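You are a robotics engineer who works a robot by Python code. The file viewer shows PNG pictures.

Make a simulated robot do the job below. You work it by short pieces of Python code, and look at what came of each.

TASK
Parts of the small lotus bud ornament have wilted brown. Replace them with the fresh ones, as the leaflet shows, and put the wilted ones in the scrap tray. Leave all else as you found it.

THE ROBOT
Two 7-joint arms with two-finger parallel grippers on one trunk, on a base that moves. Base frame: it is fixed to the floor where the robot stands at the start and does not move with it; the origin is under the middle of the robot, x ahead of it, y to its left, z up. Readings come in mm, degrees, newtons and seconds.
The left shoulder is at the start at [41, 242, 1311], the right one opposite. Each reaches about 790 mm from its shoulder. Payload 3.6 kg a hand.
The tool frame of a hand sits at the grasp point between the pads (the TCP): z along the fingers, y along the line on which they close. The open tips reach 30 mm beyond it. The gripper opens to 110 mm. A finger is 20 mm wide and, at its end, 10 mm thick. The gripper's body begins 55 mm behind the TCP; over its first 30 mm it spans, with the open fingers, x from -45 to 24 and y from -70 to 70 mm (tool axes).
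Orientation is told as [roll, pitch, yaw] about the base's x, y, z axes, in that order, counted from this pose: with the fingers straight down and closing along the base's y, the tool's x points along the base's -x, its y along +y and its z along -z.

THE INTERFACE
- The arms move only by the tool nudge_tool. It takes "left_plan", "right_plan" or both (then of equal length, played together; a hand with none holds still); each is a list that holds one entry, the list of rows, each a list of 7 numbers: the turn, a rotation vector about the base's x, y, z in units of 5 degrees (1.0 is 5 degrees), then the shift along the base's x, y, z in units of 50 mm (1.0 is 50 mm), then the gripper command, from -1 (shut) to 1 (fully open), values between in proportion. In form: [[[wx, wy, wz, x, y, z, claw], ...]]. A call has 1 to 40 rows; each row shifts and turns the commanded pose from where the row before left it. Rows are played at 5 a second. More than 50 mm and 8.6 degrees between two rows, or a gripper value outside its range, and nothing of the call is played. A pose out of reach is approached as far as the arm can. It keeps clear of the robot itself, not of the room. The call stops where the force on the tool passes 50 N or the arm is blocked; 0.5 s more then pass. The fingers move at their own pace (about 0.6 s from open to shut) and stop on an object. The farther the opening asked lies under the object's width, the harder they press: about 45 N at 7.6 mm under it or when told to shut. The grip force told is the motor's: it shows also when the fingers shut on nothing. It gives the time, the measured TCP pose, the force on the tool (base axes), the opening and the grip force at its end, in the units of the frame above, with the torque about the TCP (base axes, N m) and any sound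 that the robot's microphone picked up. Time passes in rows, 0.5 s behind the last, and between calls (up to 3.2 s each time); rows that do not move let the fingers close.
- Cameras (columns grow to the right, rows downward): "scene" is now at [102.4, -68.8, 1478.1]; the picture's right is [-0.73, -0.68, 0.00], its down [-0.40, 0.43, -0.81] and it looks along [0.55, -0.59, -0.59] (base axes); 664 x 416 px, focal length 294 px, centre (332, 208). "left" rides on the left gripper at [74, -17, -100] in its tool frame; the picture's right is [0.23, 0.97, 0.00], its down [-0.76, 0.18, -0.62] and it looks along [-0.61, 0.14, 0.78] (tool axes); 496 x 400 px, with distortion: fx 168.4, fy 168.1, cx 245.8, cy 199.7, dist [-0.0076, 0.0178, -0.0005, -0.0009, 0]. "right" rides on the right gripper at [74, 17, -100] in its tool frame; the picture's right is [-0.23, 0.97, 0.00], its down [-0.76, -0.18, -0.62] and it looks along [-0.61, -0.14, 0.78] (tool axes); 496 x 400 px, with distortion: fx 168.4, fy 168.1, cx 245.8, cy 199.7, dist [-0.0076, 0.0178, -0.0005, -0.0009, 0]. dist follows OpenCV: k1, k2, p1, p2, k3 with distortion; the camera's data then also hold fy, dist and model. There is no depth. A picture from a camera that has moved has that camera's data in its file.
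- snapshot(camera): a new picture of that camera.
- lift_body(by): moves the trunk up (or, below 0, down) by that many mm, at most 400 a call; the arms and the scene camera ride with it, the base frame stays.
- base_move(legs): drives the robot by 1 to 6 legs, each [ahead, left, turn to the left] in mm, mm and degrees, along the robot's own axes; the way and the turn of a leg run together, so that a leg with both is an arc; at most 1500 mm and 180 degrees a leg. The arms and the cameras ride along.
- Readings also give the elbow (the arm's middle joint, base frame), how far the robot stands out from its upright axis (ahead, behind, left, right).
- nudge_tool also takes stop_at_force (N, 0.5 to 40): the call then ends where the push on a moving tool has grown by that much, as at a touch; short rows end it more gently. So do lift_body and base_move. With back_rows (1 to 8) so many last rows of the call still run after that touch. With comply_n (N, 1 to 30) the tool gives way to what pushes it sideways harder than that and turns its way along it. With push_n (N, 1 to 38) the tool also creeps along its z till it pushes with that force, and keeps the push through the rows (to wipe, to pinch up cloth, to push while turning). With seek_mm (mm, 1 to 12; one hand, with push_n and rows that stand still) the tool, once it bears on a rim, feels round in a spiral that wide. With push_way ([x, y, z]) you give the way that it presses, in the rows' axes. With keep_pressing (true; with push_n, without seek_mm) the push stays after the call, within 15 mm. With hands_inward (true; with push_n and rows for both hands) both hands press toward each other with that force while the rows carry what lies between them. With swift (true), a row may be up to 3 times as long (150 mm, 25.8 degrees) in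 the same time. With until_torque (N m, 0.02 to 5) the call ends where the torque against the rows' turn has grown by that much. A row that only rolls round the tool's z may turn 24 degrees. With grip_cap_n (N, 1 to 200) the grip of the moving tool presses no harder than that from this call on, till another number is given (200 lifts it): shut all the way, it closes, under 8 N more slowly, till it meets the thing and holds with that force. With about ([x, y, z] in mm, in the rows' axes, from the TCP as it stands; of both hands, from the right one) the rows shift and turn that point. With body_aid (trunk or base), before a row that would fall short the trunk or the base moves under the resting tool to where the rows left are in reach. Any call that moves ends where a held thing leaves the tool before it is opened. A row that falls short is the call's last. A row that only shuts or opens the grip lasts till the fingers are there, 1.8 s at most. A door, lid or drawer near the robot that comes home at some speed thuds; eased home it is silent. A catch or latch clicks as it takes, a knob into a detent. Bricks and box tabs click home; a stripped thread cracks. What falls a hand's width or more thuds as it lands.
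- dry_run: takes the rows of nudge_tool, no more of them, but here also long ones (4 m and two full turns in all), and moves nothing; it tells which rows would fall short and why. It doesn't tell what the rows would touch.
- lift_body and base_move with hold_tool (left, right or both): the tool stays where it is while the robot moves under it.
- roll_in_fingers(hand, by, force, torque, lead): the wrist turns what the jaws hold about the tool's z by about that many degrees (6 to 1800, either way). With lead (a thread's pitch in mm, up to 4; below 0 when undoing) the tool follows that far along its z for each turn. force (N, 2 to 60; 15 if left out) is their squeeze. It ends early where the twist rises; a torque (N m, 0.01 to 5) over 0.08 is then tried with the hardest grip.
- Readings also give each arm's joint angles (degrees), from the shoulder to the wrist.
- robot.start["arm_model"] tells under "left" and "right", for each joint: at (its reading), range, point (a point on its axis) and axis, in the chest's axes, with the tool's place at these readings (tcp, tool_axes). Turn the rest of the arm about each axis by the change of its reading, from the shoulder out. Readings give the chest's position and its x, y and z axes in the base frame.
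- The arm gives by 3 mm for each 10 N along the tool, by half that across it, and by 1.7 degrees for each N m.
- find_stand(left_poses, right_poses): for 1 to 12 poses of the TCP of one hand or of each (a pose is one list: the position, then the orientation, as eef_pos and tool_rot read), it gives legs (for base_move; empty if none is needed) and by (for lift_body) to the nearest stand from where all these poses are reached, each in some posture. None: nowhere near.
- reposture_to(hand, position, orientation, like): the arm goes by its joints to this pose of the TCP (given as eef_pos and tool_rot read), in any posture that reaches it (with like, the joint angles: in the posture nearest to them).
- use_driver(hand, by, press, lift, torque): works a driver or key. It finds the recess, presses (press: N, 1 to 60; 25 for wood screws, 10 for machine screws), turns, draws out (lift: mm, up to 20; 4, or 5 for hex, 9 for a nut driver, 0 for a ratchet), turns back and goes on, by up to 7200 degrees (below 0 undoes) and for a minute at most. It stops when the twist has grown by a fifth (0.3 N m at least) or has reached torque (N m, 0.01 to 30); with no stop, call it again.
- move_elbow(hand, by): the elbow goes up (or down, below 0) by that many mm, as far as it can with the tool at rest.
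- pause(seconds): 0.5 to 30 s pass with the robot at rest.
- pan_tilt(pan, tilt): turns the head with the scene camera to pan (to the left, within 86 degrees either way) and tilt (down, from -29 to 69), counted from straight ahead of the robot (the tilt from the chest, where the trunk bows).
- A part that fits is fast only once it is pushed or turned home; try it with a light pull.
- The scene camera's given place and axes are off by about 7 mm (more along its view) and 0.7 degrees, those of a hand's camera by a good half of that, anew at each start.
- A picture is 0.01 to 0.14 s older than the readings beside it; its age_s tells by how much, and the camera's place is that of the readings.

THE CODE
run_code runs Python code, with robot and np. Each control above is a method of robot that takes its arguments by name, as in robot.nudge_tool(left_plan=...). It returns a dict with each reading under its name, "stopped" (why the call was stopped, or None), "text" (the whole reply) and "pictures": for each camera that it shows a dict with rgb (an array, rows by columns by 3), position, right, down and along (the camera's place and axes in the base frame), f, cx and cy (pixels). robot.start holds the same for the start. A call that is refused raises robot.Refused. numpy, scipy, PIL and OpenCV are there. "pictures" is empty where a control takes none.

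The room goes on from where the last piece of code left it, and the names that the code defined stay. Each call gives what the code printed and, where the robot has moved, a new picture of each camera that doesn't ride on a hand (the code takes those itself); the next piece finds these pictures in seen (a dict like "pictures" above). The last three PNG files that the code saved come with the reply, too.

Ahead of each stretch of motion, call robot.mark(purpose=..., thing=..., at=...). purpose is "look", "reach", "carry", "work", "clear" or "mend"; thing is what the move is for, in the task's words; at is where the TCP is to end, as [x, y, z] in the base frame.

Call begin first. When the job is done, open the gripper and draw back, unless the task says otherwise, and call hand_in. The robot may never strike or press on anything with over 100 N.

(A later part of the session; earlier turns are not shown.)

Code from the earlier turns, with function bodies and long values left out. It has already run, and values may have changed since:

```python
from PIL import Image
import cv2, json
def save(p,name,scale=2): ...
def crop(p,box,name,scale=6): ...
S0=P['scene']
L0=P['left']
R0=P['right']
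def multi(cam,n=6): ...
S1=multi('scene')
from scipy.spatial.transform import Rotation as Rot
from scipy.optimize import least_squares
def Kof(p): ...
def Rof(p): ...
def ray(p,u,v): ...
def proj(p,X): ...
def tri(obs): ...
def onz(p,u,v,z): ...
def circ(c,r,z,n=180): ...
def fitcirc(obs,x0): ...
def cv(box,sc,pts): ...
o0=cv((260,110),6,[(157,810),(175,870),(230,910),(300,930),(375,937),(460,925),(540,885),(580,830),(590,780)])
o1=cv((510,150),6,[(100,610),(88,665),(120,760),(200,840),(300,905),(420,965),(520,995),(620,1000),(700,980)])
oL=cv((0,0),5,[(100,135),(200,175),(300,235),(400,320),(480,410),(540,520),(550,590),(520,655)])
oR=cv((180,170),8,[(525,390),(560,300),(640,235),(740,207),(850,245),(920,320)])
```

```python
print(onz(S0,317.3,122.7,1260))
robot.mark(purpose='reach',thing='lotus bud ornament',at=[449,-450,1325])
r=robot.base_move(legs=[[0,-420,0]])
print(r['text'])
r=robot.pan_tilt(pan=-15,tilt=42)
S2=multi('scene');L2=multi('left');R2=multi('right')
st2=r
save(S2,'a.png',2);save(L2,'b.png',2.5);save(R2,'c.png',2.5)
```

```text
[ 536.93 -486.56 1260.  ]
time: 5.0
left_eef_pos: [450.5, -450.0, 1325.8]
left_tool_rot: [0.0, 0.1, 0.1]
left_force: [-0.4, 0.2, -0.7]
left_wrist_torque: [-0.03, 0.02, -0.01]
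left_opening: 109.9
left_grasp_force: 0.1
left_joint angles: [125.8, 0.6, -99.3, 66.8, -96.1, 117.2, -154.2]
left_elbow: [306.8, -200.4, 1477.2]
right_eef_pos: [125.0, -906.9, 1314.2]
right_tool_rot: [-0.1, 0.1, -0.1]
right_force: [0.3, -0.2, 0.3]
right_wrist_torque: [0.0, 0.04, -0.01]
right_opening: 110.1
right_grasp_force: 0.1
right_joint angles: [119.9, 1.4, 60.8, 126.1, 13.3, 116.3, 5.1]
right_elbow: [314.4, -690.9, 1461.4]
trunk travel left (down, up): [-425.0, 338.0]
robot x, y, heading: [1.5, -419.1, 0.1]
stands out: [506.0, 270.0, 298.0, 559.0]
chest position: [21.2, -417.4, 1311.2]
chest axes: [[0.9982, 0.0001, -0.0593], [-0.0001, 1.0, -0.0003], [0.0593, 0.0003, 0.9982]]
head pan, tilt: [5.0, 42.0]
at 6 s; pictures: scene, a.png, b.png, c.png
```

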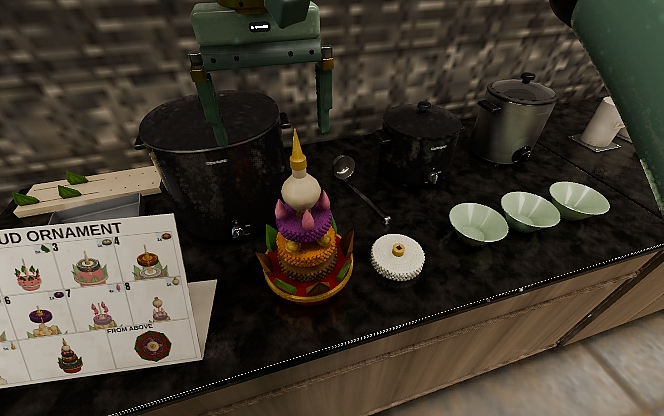

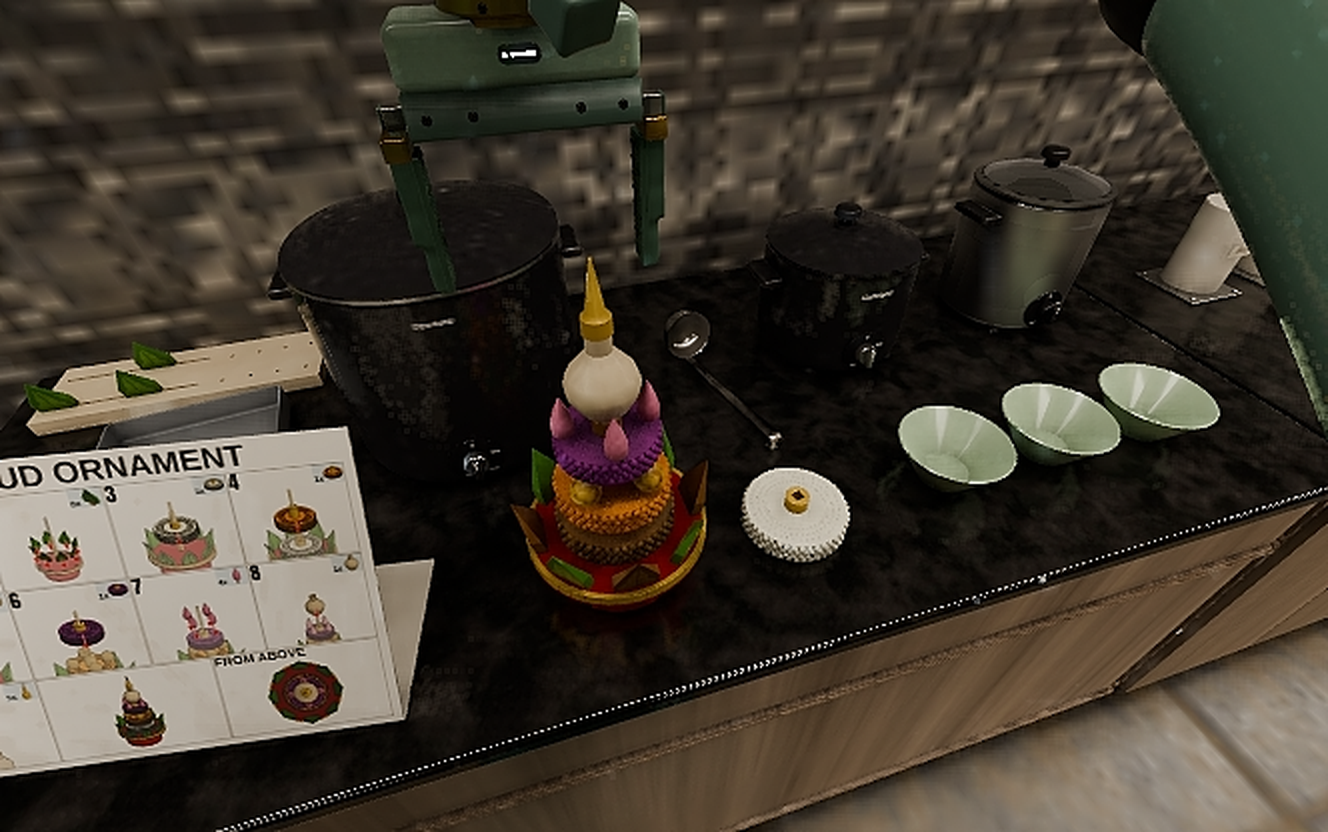

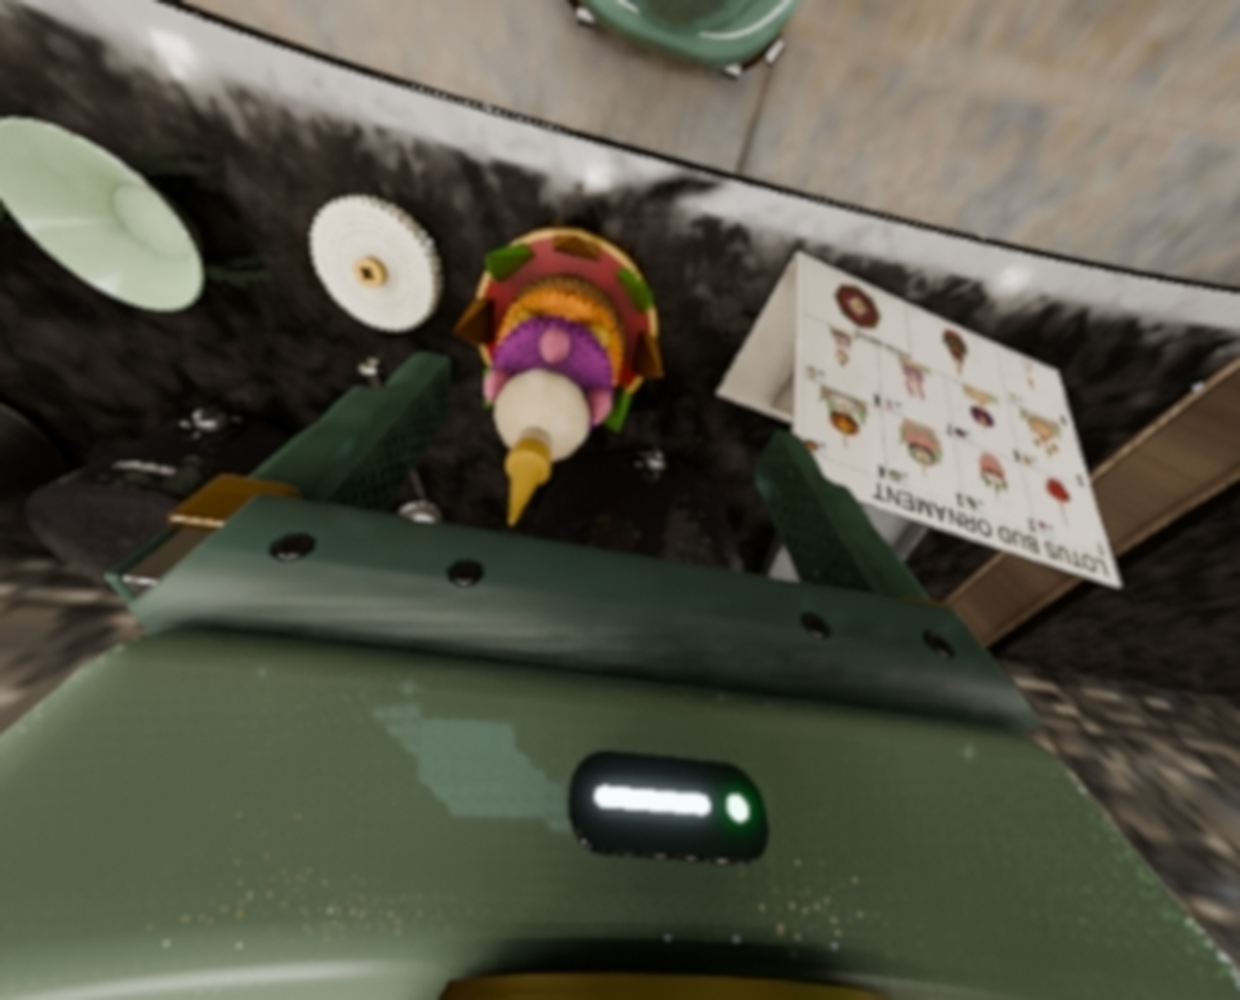

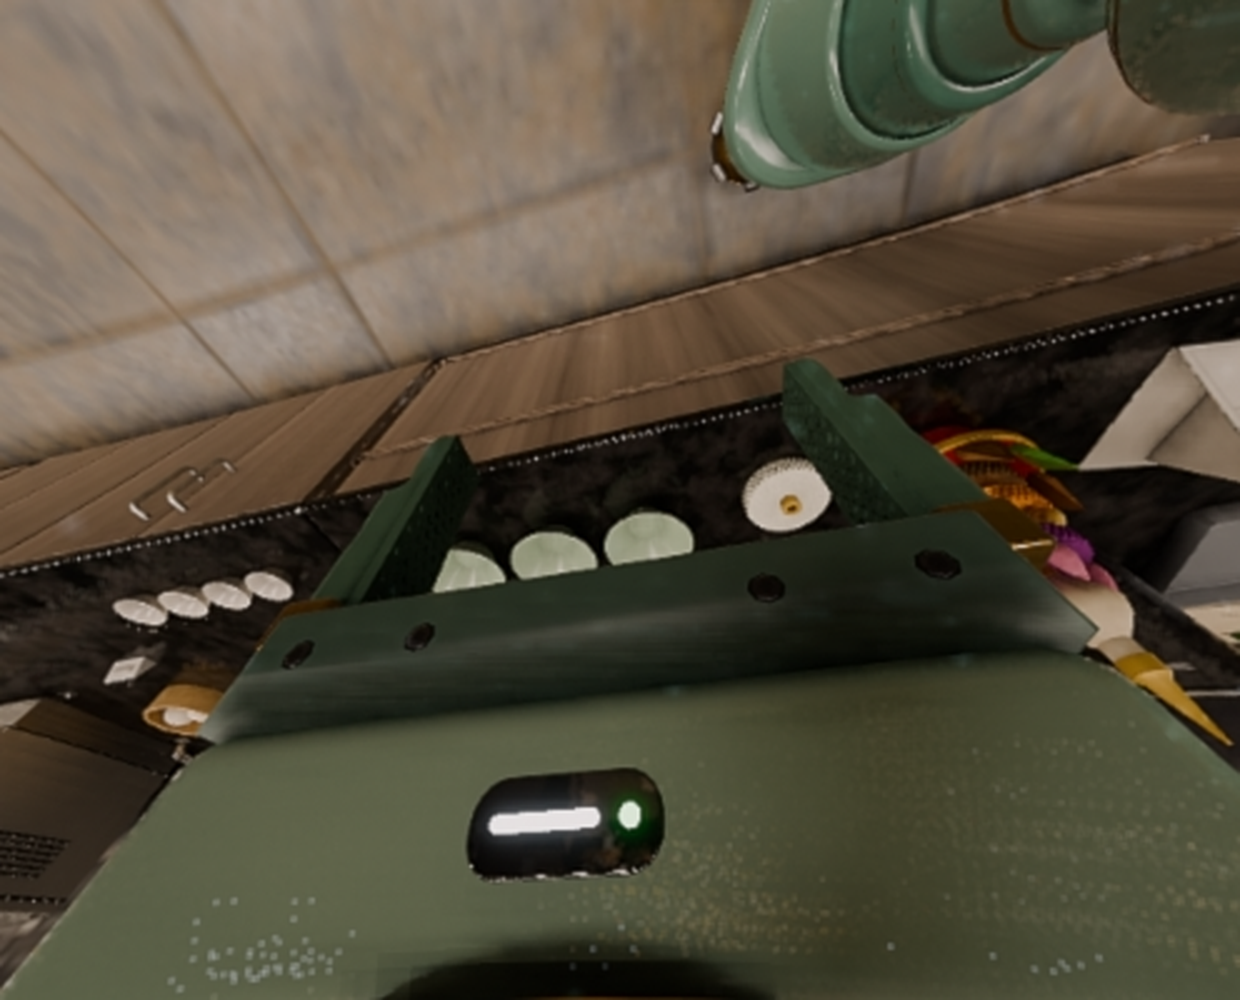

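```python
from PIL import ImageDraw
def gcrop(p,box,name,scale=8,step=10,pts=None,gain=1.0,ret=False):
    a=p['rgb'].astype(float)
    if gain!=1: a=255*(a/255)**(1/gain)
    im=Image.fromarray(a.clip(0,255).astype(np.uint8)).crop(box)
    im=im.resize((int(im.width*scale),int(im.height*scale)),Image.BICUBIC)
    d=ImageDraw.Draw(im)
    if step:
        for u in range((box[0]//step+1)*step,box[2],step):
            x=(u-box[0]+.5)*scale; d.line([(x,0),(x,8)],fill=(0,255,255)); d.text((x+2,8),str(u),fill=(0,255,255))
        for v in range((box[1]//step+1)*step,box[3],step):
            y=(v-box[1]+.5)*scale; d.line([(0,y),(8,y)],fill=(0,255,255)); d.text((10,y-4),str(v),fill=(0,255,255))
    if pts is not None:
        for u,v in pts:
            x=(u-box[0]+.5)*scale;y=(v-box[1]+.5)*scale; d.ellipse([x-1,y-1,x+1,y+1],fill=(0,255,255))
    if ret: return im
    im.save(name)
gcrop(S2,(245,120,435,315),'a.png',6,gain=1.3)
gcrop(L2,(115,70,275,220),'b.png',7,gain=1.3)
gcrop(S2,(0,155,180,235),'c.png',8,gain=1.3)
```

```text
at 6 s; pictures: a.png, b.png, c.png
```

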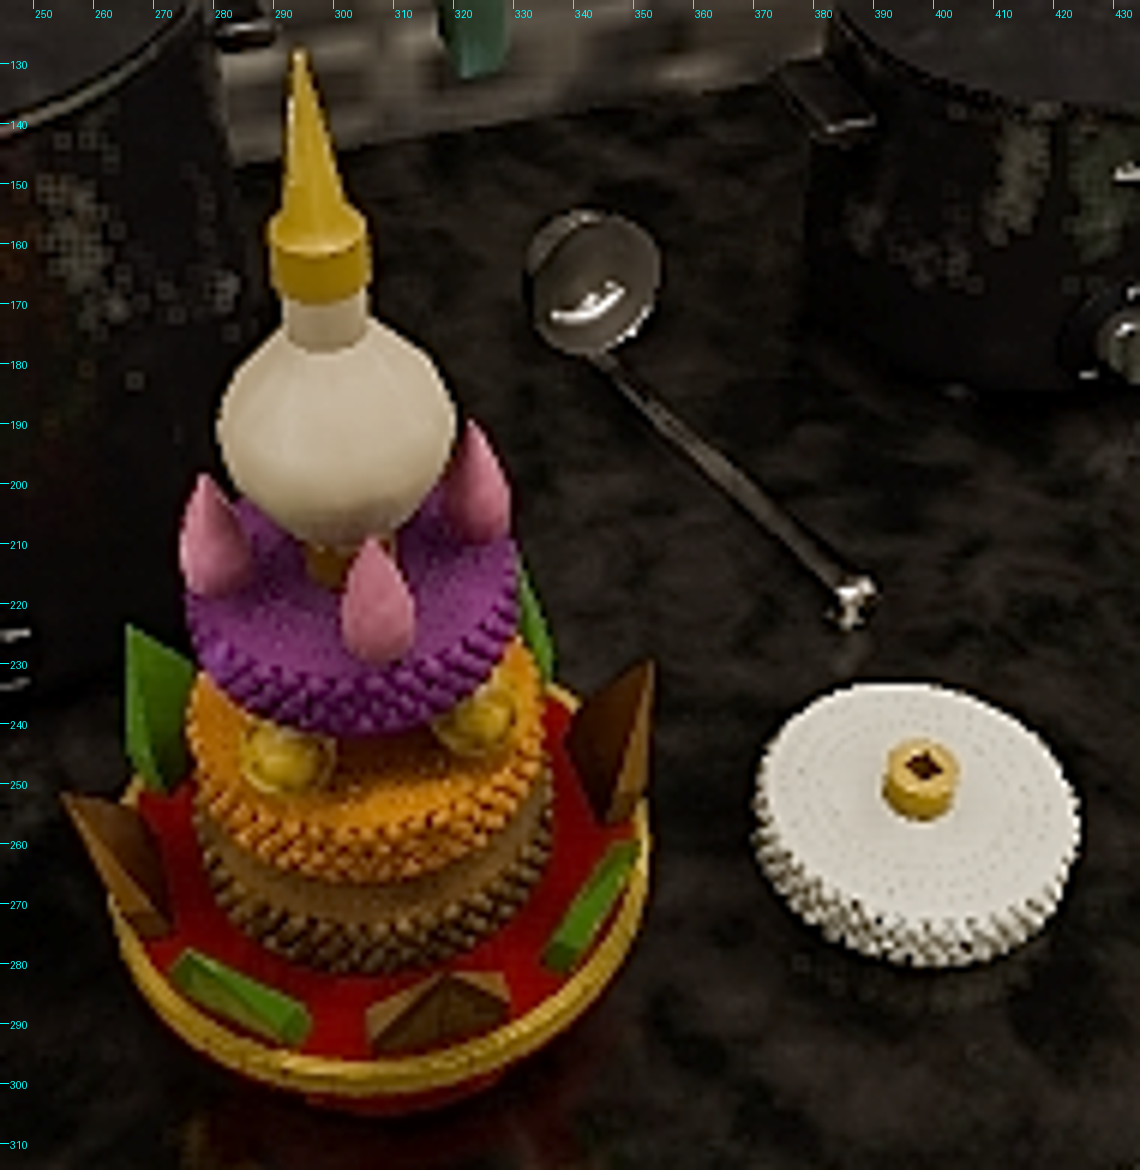

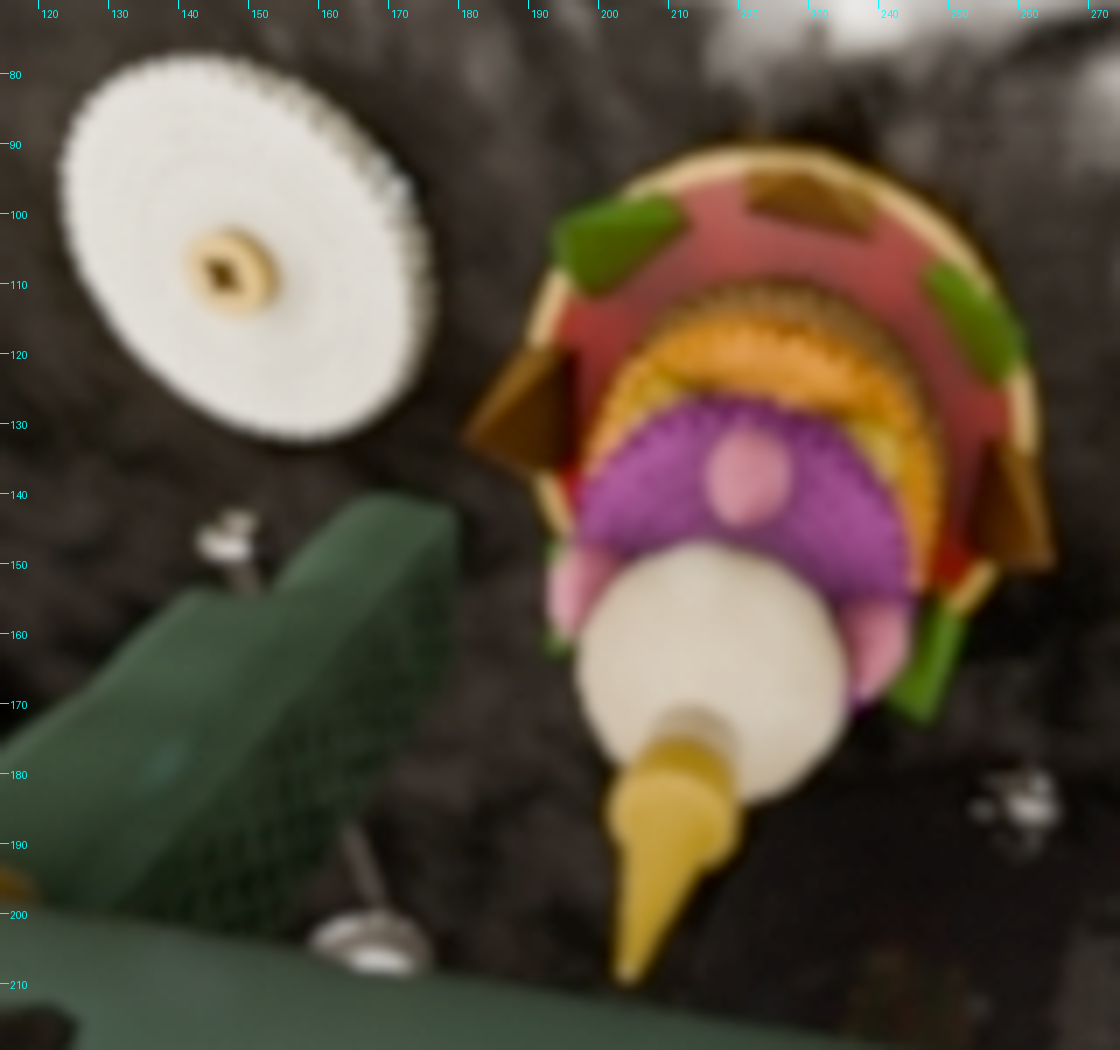

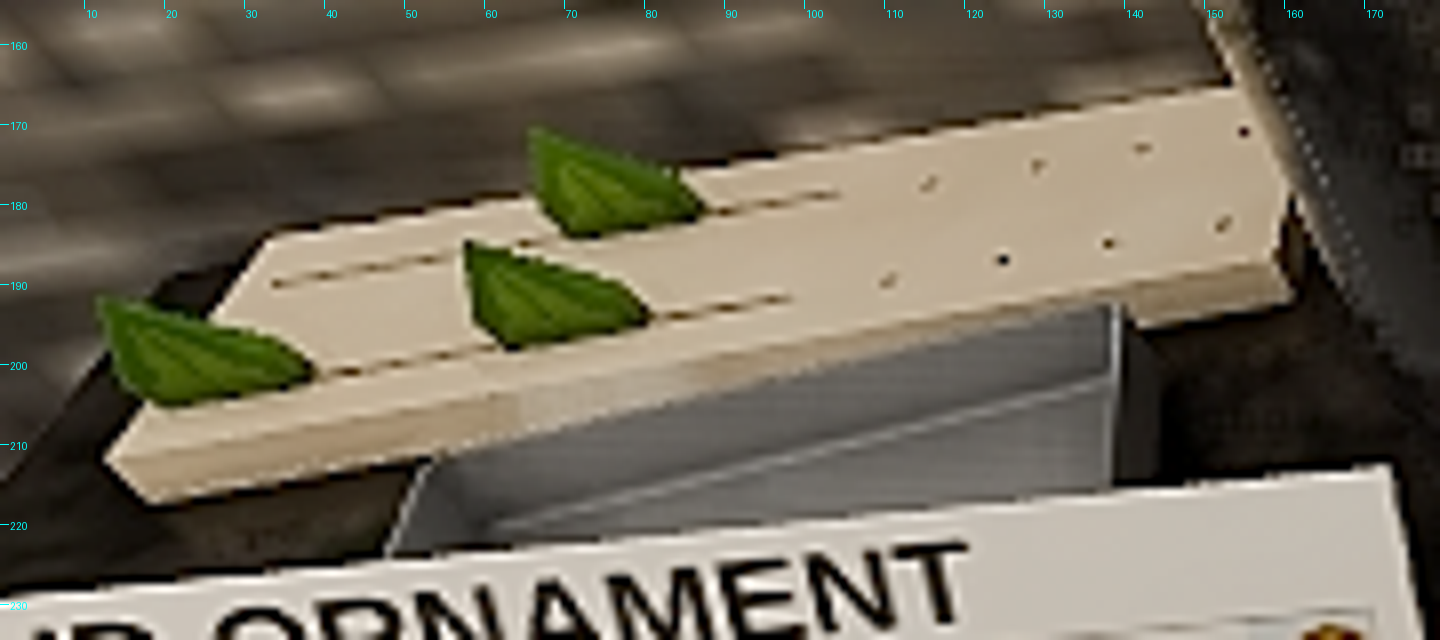

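```python
def mosaic(ims,name,W=1500):
    x=y=0;h=0;pos=[]
    for im in ims:
        if x+im.width>W: x=0;y+=h+6;h=0
        pos.append((x,y));x+=im.width+6;h=max(h,im.height)
    M=Image.new('RGB',(W,y+h))
    for im,q in zip(ims,pos): M.paste(im,q)
    M.save(name)
g=lambda p,u,v,s=12,sc=12,pts=None: gcrop(p,(int(u-s),int(v-s),int(u+s),int(v+s)),None,sc,5,pts=pts,gain=1.3,ret=True)
mosaic([g(S0,317,125),g(S0,372,211),g(S0,233,222),g(S0,286,345),g(S0,361,221),
        g(S1,499,197),g(S1,468,338),g(S1,284,172),g(S1,276,301),g(S1,167,350),
        g(L0,118,150),g(L0,172,58),g(L0,307,207),g(L0,310,120),g(L0,393,91),
        g(R0,217,218),g(R0,321,205),g(R0,459,155),g(R2,316,202),g(R2,483,292)],'a.png')
mosaic([g(S2,201,359),g(S2,216,280),g(L2,319,101),g(L2,288,157),g(L2,448,233),
        g(L2,423,148),g(R2,431,186),g(R2,471,139),g(S2,294,128),g(S2,398,247)],'b.png')
gcrop(S1,(255,125,395,190),'c.png',10,gain=1.3)
```

```text
at 6 s; pictures: a.png, b.png, c.png
```

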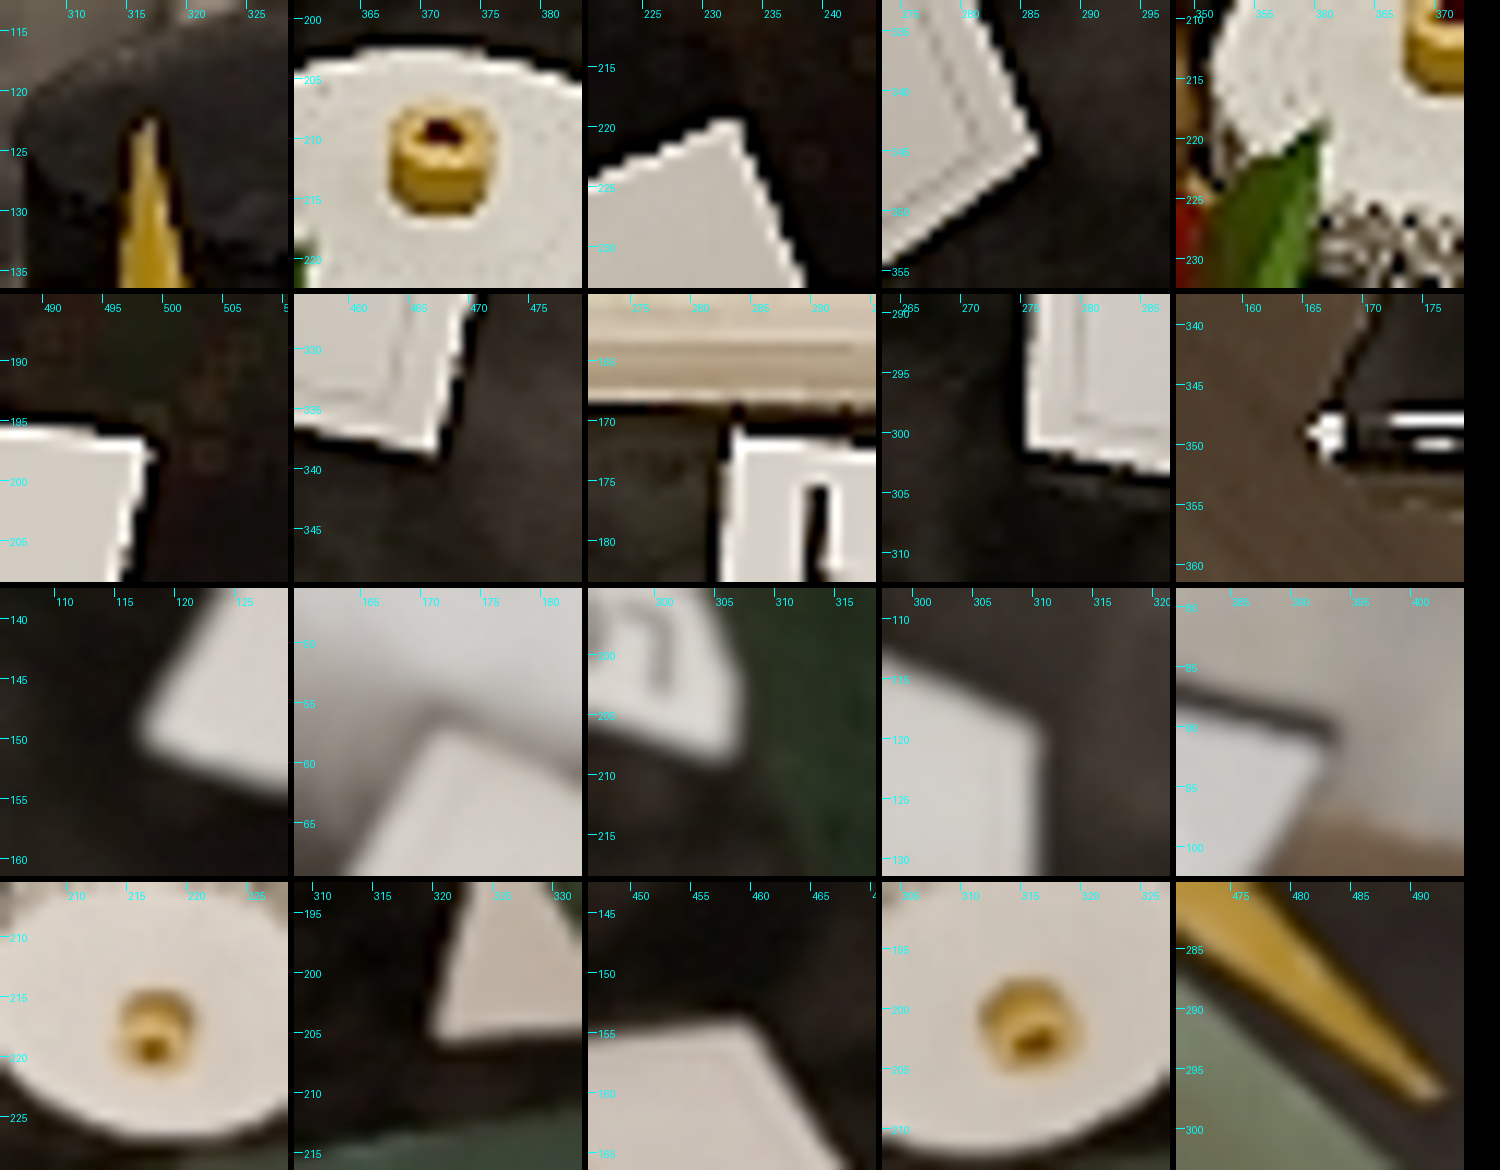

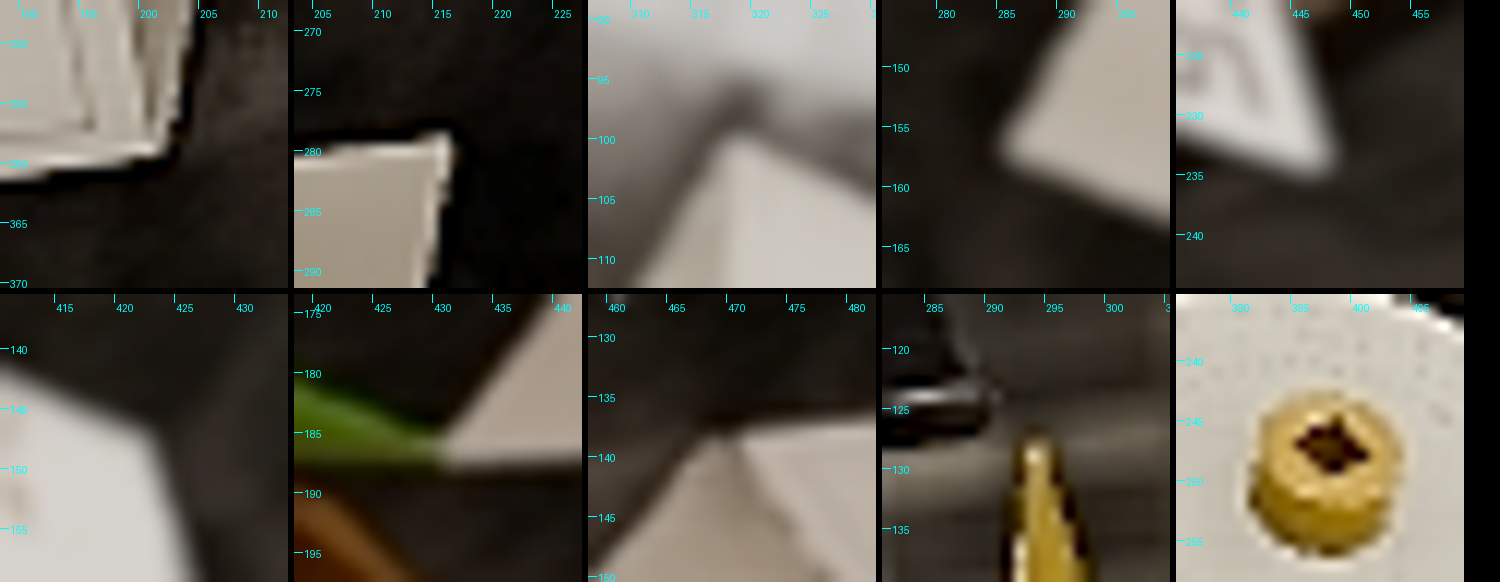

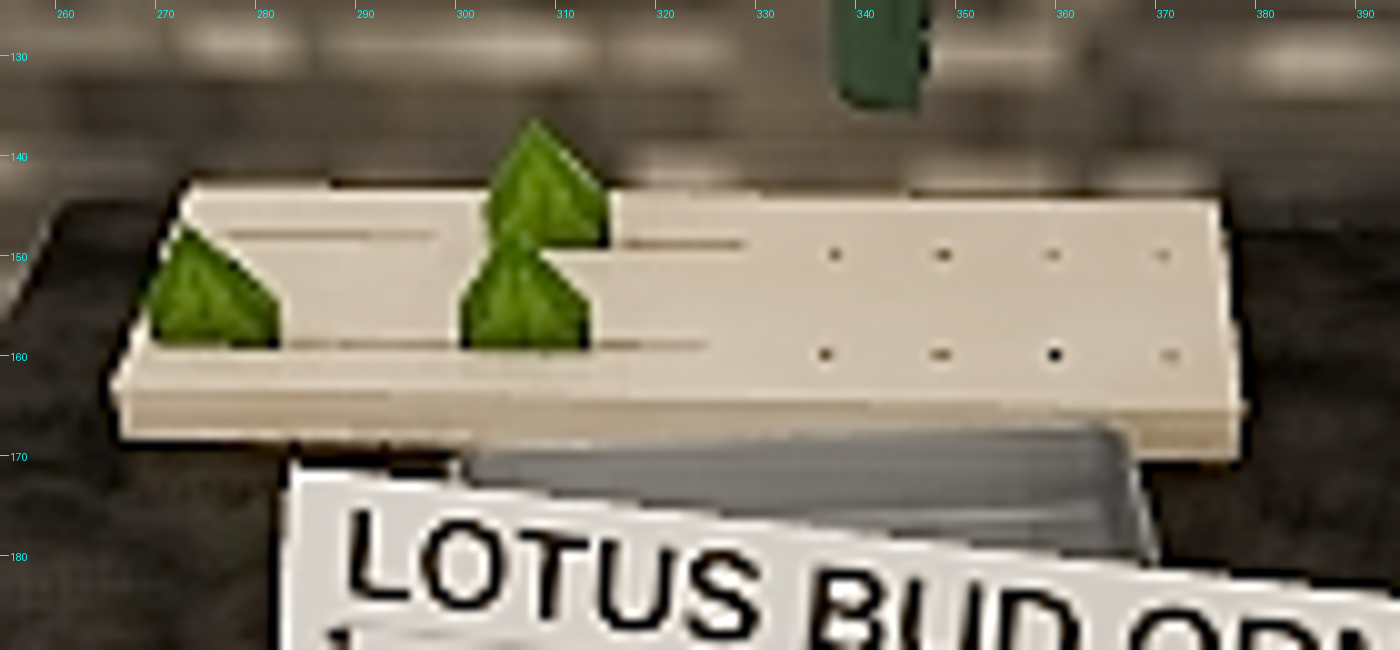

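```python
R00=np.diag([-1.,1,-1])
def Rtool(rpy): return Rot.from_euler('xyz',rpy,degrees=True).as_matrix()@R00
def rpy_of(R): return Rot.from_matrix(R@R00.T).as_euler('xyz',degrees=True)
def pose(r,h): return np.array(r[h+'_eef_pos'],float),Rtool(r[h+'_tool_rot'])
def darkc(p,u,v,rad=3):
    a=p['rgb'].astype(float).mean(2)
    for _ in range(3):
        u0,v0=int(round(u)),int(round(v)); w=a[v0-rad:v0+rad+1,u0-rad:u0+rad+1]
        m=np.clip(np.percentile(w,75)*0.8-w,0,None); yy,xx=np.mgrid[-rad:rad+1,-rad:rad+1]
        u=u0+(m*xx).sum()/m.sum(); v=v0+(m*yy).sum()/m.sum()
    return u,v
for p,c in ((S0,'scene'),(S1,'scene'),(S2,'scene'),(L0,'left'),(L2,'left'),(R0,'right'),(R2,'right')): p['cam']=c
for p in (S0,S1,L0,R0): p['st']=robot.start
for p in (S2,L2,R2): p['st']=st2
OBS={
'tip':[(S0,316.8,122.5),(S2,294.2,127.6),(L2,204.2,209),(R2,491.8,297.3)],
'whub':[(S0,371,209.5),(S2,398.4,247.2),(L2,146.4,108.6),(R0,217.2,219.4),(R2,316,202.8)],
'lfTR':[(S0,233,219.3),(S1,498.3,196.4),(L0,116.8,150.3),(S2,173.3,212.3)],
'lfBR':[(S0,286,345),(S1,467.2,338.9),(L0,171.3,57),(S2,201.3,359.4),(L2,319.2,99.5),(R2,470.5,138.3)],
'lfTL':[(S1,283.2,171),(L0,306.7,209.7),(L2,449.2,235.6)],
'lfBL':[(S1,275.5,301.2),(L0,310.6,119.3),(R0,459.5,153.7),(L2,423,147)],
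'lfback':[(S2,216.2,278.8),(L2,284.6,157.8),(R0,319.8,206),(R2,429.8,188.3)],
'h11':[(S1,337,159.8),(S2,110.4,189.4),(S0,47.7,271.3)],
'h13':[(S1,360,159.9),(S2,138,184.8),(S0,83.6,254.5)],
'h14':[(S1,371.5,160),(S2,152.2,182.4),(S0,100.2,246.9)],
'h21':[(S1,338,149.8),(S2,115.6,177.2),(S0,42,259.2)],
'h24':[(S1,370.7,150),(S2,154.9,170.9),(S0,92.6,236.9)],
'fA':[(S1,272.6,146.8),(S2,11.3,191.3)],
'fB':[(S1,306.3,147),(S2,57.5,184.4)],
'fC':[(S1,307.9,136),(S2,65.6,170.2)],
'rkFLb':[(S1,266.6,168.4),(S2,18.3,217.5)],
'rkFLt':[(S1,265.3,163.2),(S2,12.2,211.7)],
'rkFRb':[(S1,378.6,170.4),(S2,161.3,191.8),(S0,116.2,253.2)],
'trBL':[(S1,300,170.3),(S2,53,211.5)],
'trBR':[(S1,366,167.2),(S2,139,192.6),(S0,97.5,259)],
'w95':[(S2,254.4,251.6),(L2,265,150.6)],
'w275':[(S2,353.3,229.3),(L2,180.6,131.8),(S0,346,201.8)],
'g50':[(S2,265.5,223.2),(L2,247,172.8),(S0,279.7,221.3),(S1,537.2,225.3)],
}
scr={'S1':[darkc(S1,u/2-.5,v/2-.5) for u,v in [(718,107),(762,107),(870,109),(916,109)]],
     'S2':[darkc(S2,u/2-.5,v/2-.5) for u,v in [(427,120),(473,116),(581,106),(623,103)]],
     'L':[(u/2.5-.5,v/2.5-.5) for u,v in [(938,643),(816,625),(465,572),(293,546)]],
     'R':[(u/2.5-.5,v/2.5-.5) for u,v in [(938,564),(766,587),(419,637),(298,654)]]}
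print(scr)
CAL={c:np.zeros(6) for c in('scene','left','right')}
def corr(p,cal=None):
    x=(cal or CAL)[p['cam']]; R=Rof(p); q=dict(p)
    q['position']=np.array(p['position'])+R.T@x[:3]
    R2_=Rot.from_rotvec(np.radians(x[3:])).as_matrix()@R
    q['right'],q['down'],q['along']=R2_; return q
TOBS=[]  # (pic,hand,idx,u,v)
for i in range(4):
    TOBS+= [(S1,'left',i,*scr['S1'][i]),(S2,'left',i,*scr['S2'][i]),(L2,'left',i,*scr['L'][i]),(R2,'right',i,*scr['R'][i])]
PT={}
def BA(verbose=True):
    global CAL,PT,SCR
    names=list(OBS)
    X0=[tri([(corr(p),u,v) for p,u,v in OBS[n]])[0] for n in names]
    x0=np.concatenate([CAL['scene'],CAL['left'],CAL['right'],[24,50,28,-63]]+X0)
    pics={id(o[0]):o[0] for n in names for o in OBS[n]}; pics.update({id(o[0]):o[0] for o in TOBS})
    def f(x,det=False):
        cal={'scene':x[:6],'left':x[6:12],'right':x[12:18]}
        cp={k:corr(p,cal) for k,p in pics.items()}
        res=[x[:6]/[5,5,8,.5,.5,.5],x[6:12]/[2.5,2.5,4,.3,.3,.3],x[12:18]/[2.5,2.5,4,.3,.3,.3],[(x[18]-24)/1.]]
        out={}
        for i,n in enumerate(names):
            e=np.concatenate([proj(cp[id(p)],x[22+3*i:25+3*i])[0]-[u,v] for p,u,v in OBS[n]]); out[n]=e; res.append(e/0.5)
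        sx,y1,y2,sz=x[18:22]; ee=[]
        for p,h,i,u,v in TOBS:
            t,R=pose(p['st'],h); X=t+R@([sx,[y1,y2,-y2,-y1][i],sz] if isinstance(i,int) else np.array(i,float))
            ee.append(proj(cp[id(p)],X)[0]-[u,v])
        out['tool']=np.concatenate(ee); res.append(out['tool']/0.8)
        return out if det else np.concatenate(res)
    s=least_squares(f,x0,loss='soft_l1',f_scale=1.5); x=s.x
    CAL={'scene':x[:6],'left':x[6:12],'right':x[12:18]}; SCR=x[18:22]
    PT={n:x[22+3*i:25+3*i] for i,n in enumerate(names)}
    out=f(x,True); print(CAL,SCR)
    if verbose:
        for n in names: print(n,PT[n].round(1),out[n].round(1))
        print(out['tool'].round(1))
BA()
```

```text
{'S1': [(np.float64(358.4610238510762), np.float64(53.79232111692845)), (np.float64(380.5314110294924), np.float64(53.80813507290867)), (np.float64(434.8384910310831), np.float64(54.647405175955086)), (np.float64(457.55749588138383), np.float64(54.51935749588139))], 'S2': [(np.float64(212.89945404913558), np.float64(60.166060054595086)), (np.float64(236.0915348387876), np.float64(58.10312764158918)), (np.float64(290.1274369094606), np.float64(53.49330223657457)), (np.float64(311.18766928930734), np.float64(52.09183541854766))], 'L': [(374.7, 256.7), (325.9, 249.5), (185.5, 228.3), (116.7, 217.9)], 'R': [(374.7, 225.1), (305.9, 234.3), (167.1, 254.3), (118.7, 261.1)]}
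{'scene': array([-6.44,  6.57, -2.91,  0.18,  0.05, -0.61]), 'left': array([-0.27,  4.31,  4.45,  0.24,  0.06,  0.09]), 'right': array([-1.41,  1.27,  4.27,  0.44,  0.02,  0.02])} [ 23.75  45.58  25.05 -61.54]
tip [ 546.9 -486.9 1250.3] [-0.1 -0.  -0.1 -0.  -0.2 -0.   0.1 -0.2]
whub [ 540.9 -716.2  895. ] [ 0.7  0.1 -0.2  0.2 -0.1  0.4  0.   0.1  0.   0.2]
lfTR [ 563.  -259.6 1111.9] [-0.3 -0.3  0.7  0.1  0.5 -0.   0.   0.2]
lfBR [ 411.5 -238.8  853.5] [ 0.9 -0.1 -0.2 -0.4  0.2 -0.2 -0.1  0.5 -0.1  0.5  0.   0.2]
lfTL [ 615.4  158.1 1116.5] [-0.2 -1.4 -0.  -0.6 -0.1 -0.4]
lfBL [464.  176.8 854. ] [-0.1  0.6 -0.2 -0.2  0.1  0.4  0.   0.6]
lfback [ 604.8 -264.4  850. ] [ 0.5 -0.6  1.5 -0.1  0.6 -0.2 -0.3 -0.2]
h11 [1042.4   73.   869.4] [ 0.3 -0.2  0.   0.  -0.1  0.2]
h13 [1042.1  -10.9  871.6] [ 0.1  0.1  0.  -0.1 -0.1  0.1]
h14 [1046.9  -52.9  869.2] [ 0.1  0.2 -0.  -0.1 -0.1 -0. ]
h21 [1113.6   75.   868.6] [ 0.  -0.1  0.   0.2 -0.  -0. ]
h24 [1116.7  -50.6  869.2] [-0.1  0.2 -0.   0.  -0.  -0.2]
fA [1017.7  301.1  930.3] [ 0.  -0.4  0.   0.3]
fB [1015.8  180.3  933.2] [-0.   0.2 -0.  -0.1]
fC [1095.   185.9  932.8] [-0.   0.1 -0.  -0.1]
rkFLb [1008.7  334.8  841.7] [ 0.  -0.1  0.   0.1]
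rkFLt [1008.8  335.8  865.6] [ 0.  -0.3  0.   0.2]
rkFRb [1013.7  -78.2  847.9] [-0.3  0.1 -0.   0.1  0.1 -0.3]
trBL [949.1 195.8 883.3] [ 0.  -0.6  0.1  0.5]
trBR [973.8 -32.8 885.4] [ 0.5  0.5  0.1  0.2 -0.6 -0.2]
w95 [ 546.2 -376.1  984.9] [-0.3 -0.  -0.4 -0.2]
w275 [ 549.6 -596.5  985.2] [-0.   0.3  0.1  0.6  0.6 -0.1]
g50 [ 622.2 -407.7  986.4] [-0.1  0.2 -0.3 -0.4 -0.2 -0.3 -0.  -0.1]
[-0.   0.6  0.2 -0.6  0.2  0.2 -0.4 -0.3 -0.3  0.9  0.2 -0.5 -0.  -0.1  0.4  0.1 -0.4  0.7  0.1 -0.5  0.1  0.   0.2 -0.  -0.5  1.1  0.  -0.9 -0.2  0.1 -0.3
  0.3]
at 6 s; pictures: none, as the robot has not moved
```

```python
AX=np.array([547.,-487.])
def onaxis(p,u,v,ax=None):
    ax=AX if ax is None else ax
    o,d=ray(corr(p),u,v); t=((ax-o[:2])@d[:2])/(d[:2]@d[:2]); X=o+t*d
    return round(float(np.linalg.norm(X[:2]-ax)),1),round(float(X[2]),1)
def px(box,sc,x,y): return box[0]+x/sc-.5,box[1]+y/sc-.5
for n,(x,y) in dict(colTL=(270,228),colTR=(366,222),colBL=(274,280),colBR=(371,272),neckBL=(286,330),neckBR=(367,322),budL=(217,430),budR=(457,415),
    hubL=(305,560),hubR=(398,548),purL=(186,590),purR=(520,560),purbL=(190,630),purbR=(520,600),orL=(186,720),orR=(543,680),brL=(196,830),brR=(553,790),rimL=(108,900),rimR=(650,840)).items():
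    print(n,onaxis(S2,*px((245,120),6,x,y)))
print('pink tips',tri([(corr(S2),278.6,198.3),(corr(S0),*px((260,110),6,270,405))]))
print('pink tips',tri([(corr(S2),307,208.5),(corr(S0),*px((260,110),6,440,443)),(corr(S1),*px((510,150),6,895,420))]))
print('pink tips',tri([(corr(S2),278.6,198.3),(corr(S0),*px((260,110),6,279,447)),(corr(S1),*px((510,150),6,610,337))]))
for pos in ([1030,180,905],[1105,185,905],[1030,300,905]):
  for pitch in (-30,-45,-55,-65,-75):
    print(pos,pitch,robot.find_stand(left_poses=[pos+[0,pitch,0]])['text'].replace('\n',' '),'|',robot.find_stand(left_poses=[pos+rpy_of(Rtool([0,pitch,0])@np.diag([-1,-1,1])).tolist()])['text'].replace('\n',' '))
```

```text
colTL (12.9, 1197.0)
colTR (14.0, 1196.4)
colBL (13.6, 1179.7)
colBR (14.3, 1179.5)
neckBL (11.9, 1161.9)
neckBR (11.9, 1162.1)
budL (36.3, 1129.3)
budR (37.2, 1126.3)
hubL (14.9, 1069.8)
hubR (15.9, 1070.9)
purL (54.4, 1067.8)
purR (56.0, 1066.1)
purbL (55.5, 1049.8)
purbR (55.8, 1047.5)
orL (62.7, 1008.6)
orR (63.5, 1009.0)
brL (67.1, 950.4)
brR (67.2, 949.3)
rimL (103.5, 934.2)
rimR (104.3, 931.3)
pink tips (array([ 544.53, -444.19, 1127.34]), [[-1.1, -4.4], [1.8, 3.1]])
pink tips (array([ 503.42, -488.95, 1119.11]), [[-0.4, -1.1], [-0.1, -1.5], [-1.3, 3.1]])
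pink tips (array([ 546.79, -444.78, 1115.26]), [[-0.0, -0.1], [0.2, 0.1], [-0.2, -0.1]])
[1030, 180, 905] -30 legs: None by: None | legs: None by: None
[1030, 180, 905] -45 legs: [[75.0, 525.0, 0.0], [0.0, 0.0, -60.0]] by: -300.0 | legs: [[75.0, 525.0, 0.0], [0.0, 0.0, -60.0]] by: -300.0
[1030, 180, 905] -55 legs: [[75.0, 600.0, 0.0], [0.0, 0.0, -60.0]] by: -400.0 | legs: [[75.0, 600.0, 0.0], [0.0, 0.0, -60.0]] by: -400.0
[1030, 180, 905] -65 legs: [[75.0, 600.0, 0.0], [0.0, 0.0, -60.0]] by: -400.0 | legs: [[75.0, 600.0, 0.0], [0.0, 0.0, -60.0]] by: -400.0
[1030, 180, 905] -75 legs: [[75.0, 525.0, 0.0], [0.0, 0.0, -60.0]] by: -400.0 | legs: [[75.0, 525.0, 0.0], [0.0, 0.0, -60.0]] by: -400.0
[1105, 185, 905] -30 legs: None by: None | legs: None by: None
[1105, 185, 905] -45 legs: None by: None | legs: None by: None
[1105, 185, 905] -55 legs: None by: None | legs: None by: None
[1105, 185, 905] -65 legs: [[75.0, 600.0, 0.0], [0.0, 0.0, -60.0]] by: -400.0 | legs: [[75.0, 600.0, 0.0], [0.0, 0.0, -60.0]] by: -400.0
[1105, 185, 905] -75 legs: [[75.0, 600.0, 0.0], [0.0, 0.0, -60.0]] by: -400.0 | legs: [[75.0, 600.0, 0.0], [0.0, 0.0, -60.0]] by: -400.0
[1030, 300, 905] -30 legs: None by: None | legs: None by: None
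[1030, 300, 905] -45 legs: [[75.0, 675.0, 0.0], [0.0, 0.0, -60.0]] by: -300.0 | legs: [[75.0, 675.0, 0.0], [0.0, 0.0, -60.0]] by: -300.0
[1030, 300, 905] -55 legs: [[75.0, 675.0, 0.0], [0.0, 0.0, -60.0]] by: -400.0 | legs: [[75.0, 675.0, 0.0], [0.0, 0.0, -60.0]] by: -400.0
[1030, 300, 905] -65 legs: [[75.0, 750.0, 0.0], [0.0, 0.0, -60.0]] by: -400.0 | legs: [[75.0, 750.0, 0.0], [0.0, 0.0, -60.0]] by: -400.0
[1030, 300, 905] -75 legs: [[75.0, 675.0, 0.0], [0.0, 0.0, -60.0]] by: -400.0 | legs: [[75.0, 675.0, 0.0], [0.0, 0.0, -60.0]] by: -400.0
at 6 s; pictures: scene
```

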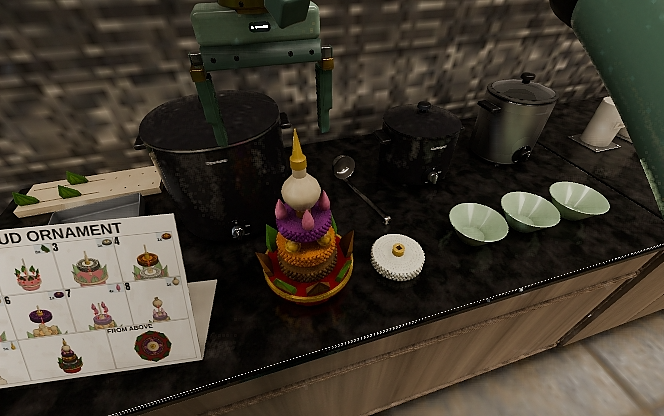

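```python
def topview(p,z,xr,yr,name,res=1.0,gain=1.8,step=100,ret=False):
    xs=np.arange(xr[1],xr[0],-res); ys=np.arange(yr[1],yr[0],-res)
    X,Y=np.meshgrid(xs,ys,indexing='ij'); q=proj(corr(p),np.stack([X.ravel(),Y.ravel(),np.full(X.size,z)],1)).astype(np.float32)
    a=cv2.remap(p['rgb'],q[:,0].reshape(X.shape),q[:,1].reshape(X.shape),cv2.INTER_CUBIC)
    im=Image.fromarray((255*(a/255.)**(1/gain)).astype(np.uint8)); d=ImageDraw.Draw(im)
    for x in range(int(xr[0]//step+1)*step,int(xr[1]),step):
        d.line([(0,(xr[1]-x)/res),(12,(xr[1]-x)/res)],fill=(0,255,255)); d.text((14,(xr[1]-x)/res-4),str(x),fill=(0,255,255))
        for y in range(int(yr[0]//step+1)*step,int(yr[1]),step):
            a_,b_=(yr[1]-y)/res,(xr[1]-x)/res; d.ellipse([a_-1,b_-1,a_+1,b_+1],fill=(0,255,255))
    for y in range(int(yr[0]//step+1)*step,int(yr[1]),step):
        d.line([((yr[1]-y)/res,0),((yr[1]-y)/res,12)],fill=(0,255,255)); d.text(((yr[1]-y)/res+2,12),str(y),fill=(0,255,255))
    if ret: return im
    im.save(name)
topview(S2,850,(300,1200),(-1400,100),'a.png')
topview(S1,850,(250,1250),(-500,900),'b.png')
topview(L2,850,(250,800),(-1200,-100),'c.png')
for u,v in [(232,7),(292,28),(311,20),(270,24),(250,17)]: print(onz(corr(L2),u,v,100),onz(corr(L2),u,v,250))
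```

```text
[ 179.61 -589.09  100.  ] [ 202.56 -575.12  250.  ]
[ 176.57 -255.23  100.  ] [ 199.87 -279.08  250.  ]
[ 128.19 -167.69  100.  ] [ 156.97 -201.46  250.  ]
[ 189.47 -377.87  100.  ] [ 211.31 -387.83  250.  ]
[ 190.22 -489.93  100.  ] [ 211.98 -487.19  250.  ]
at 6 s; pictures: a.png, b.png, c.png
```

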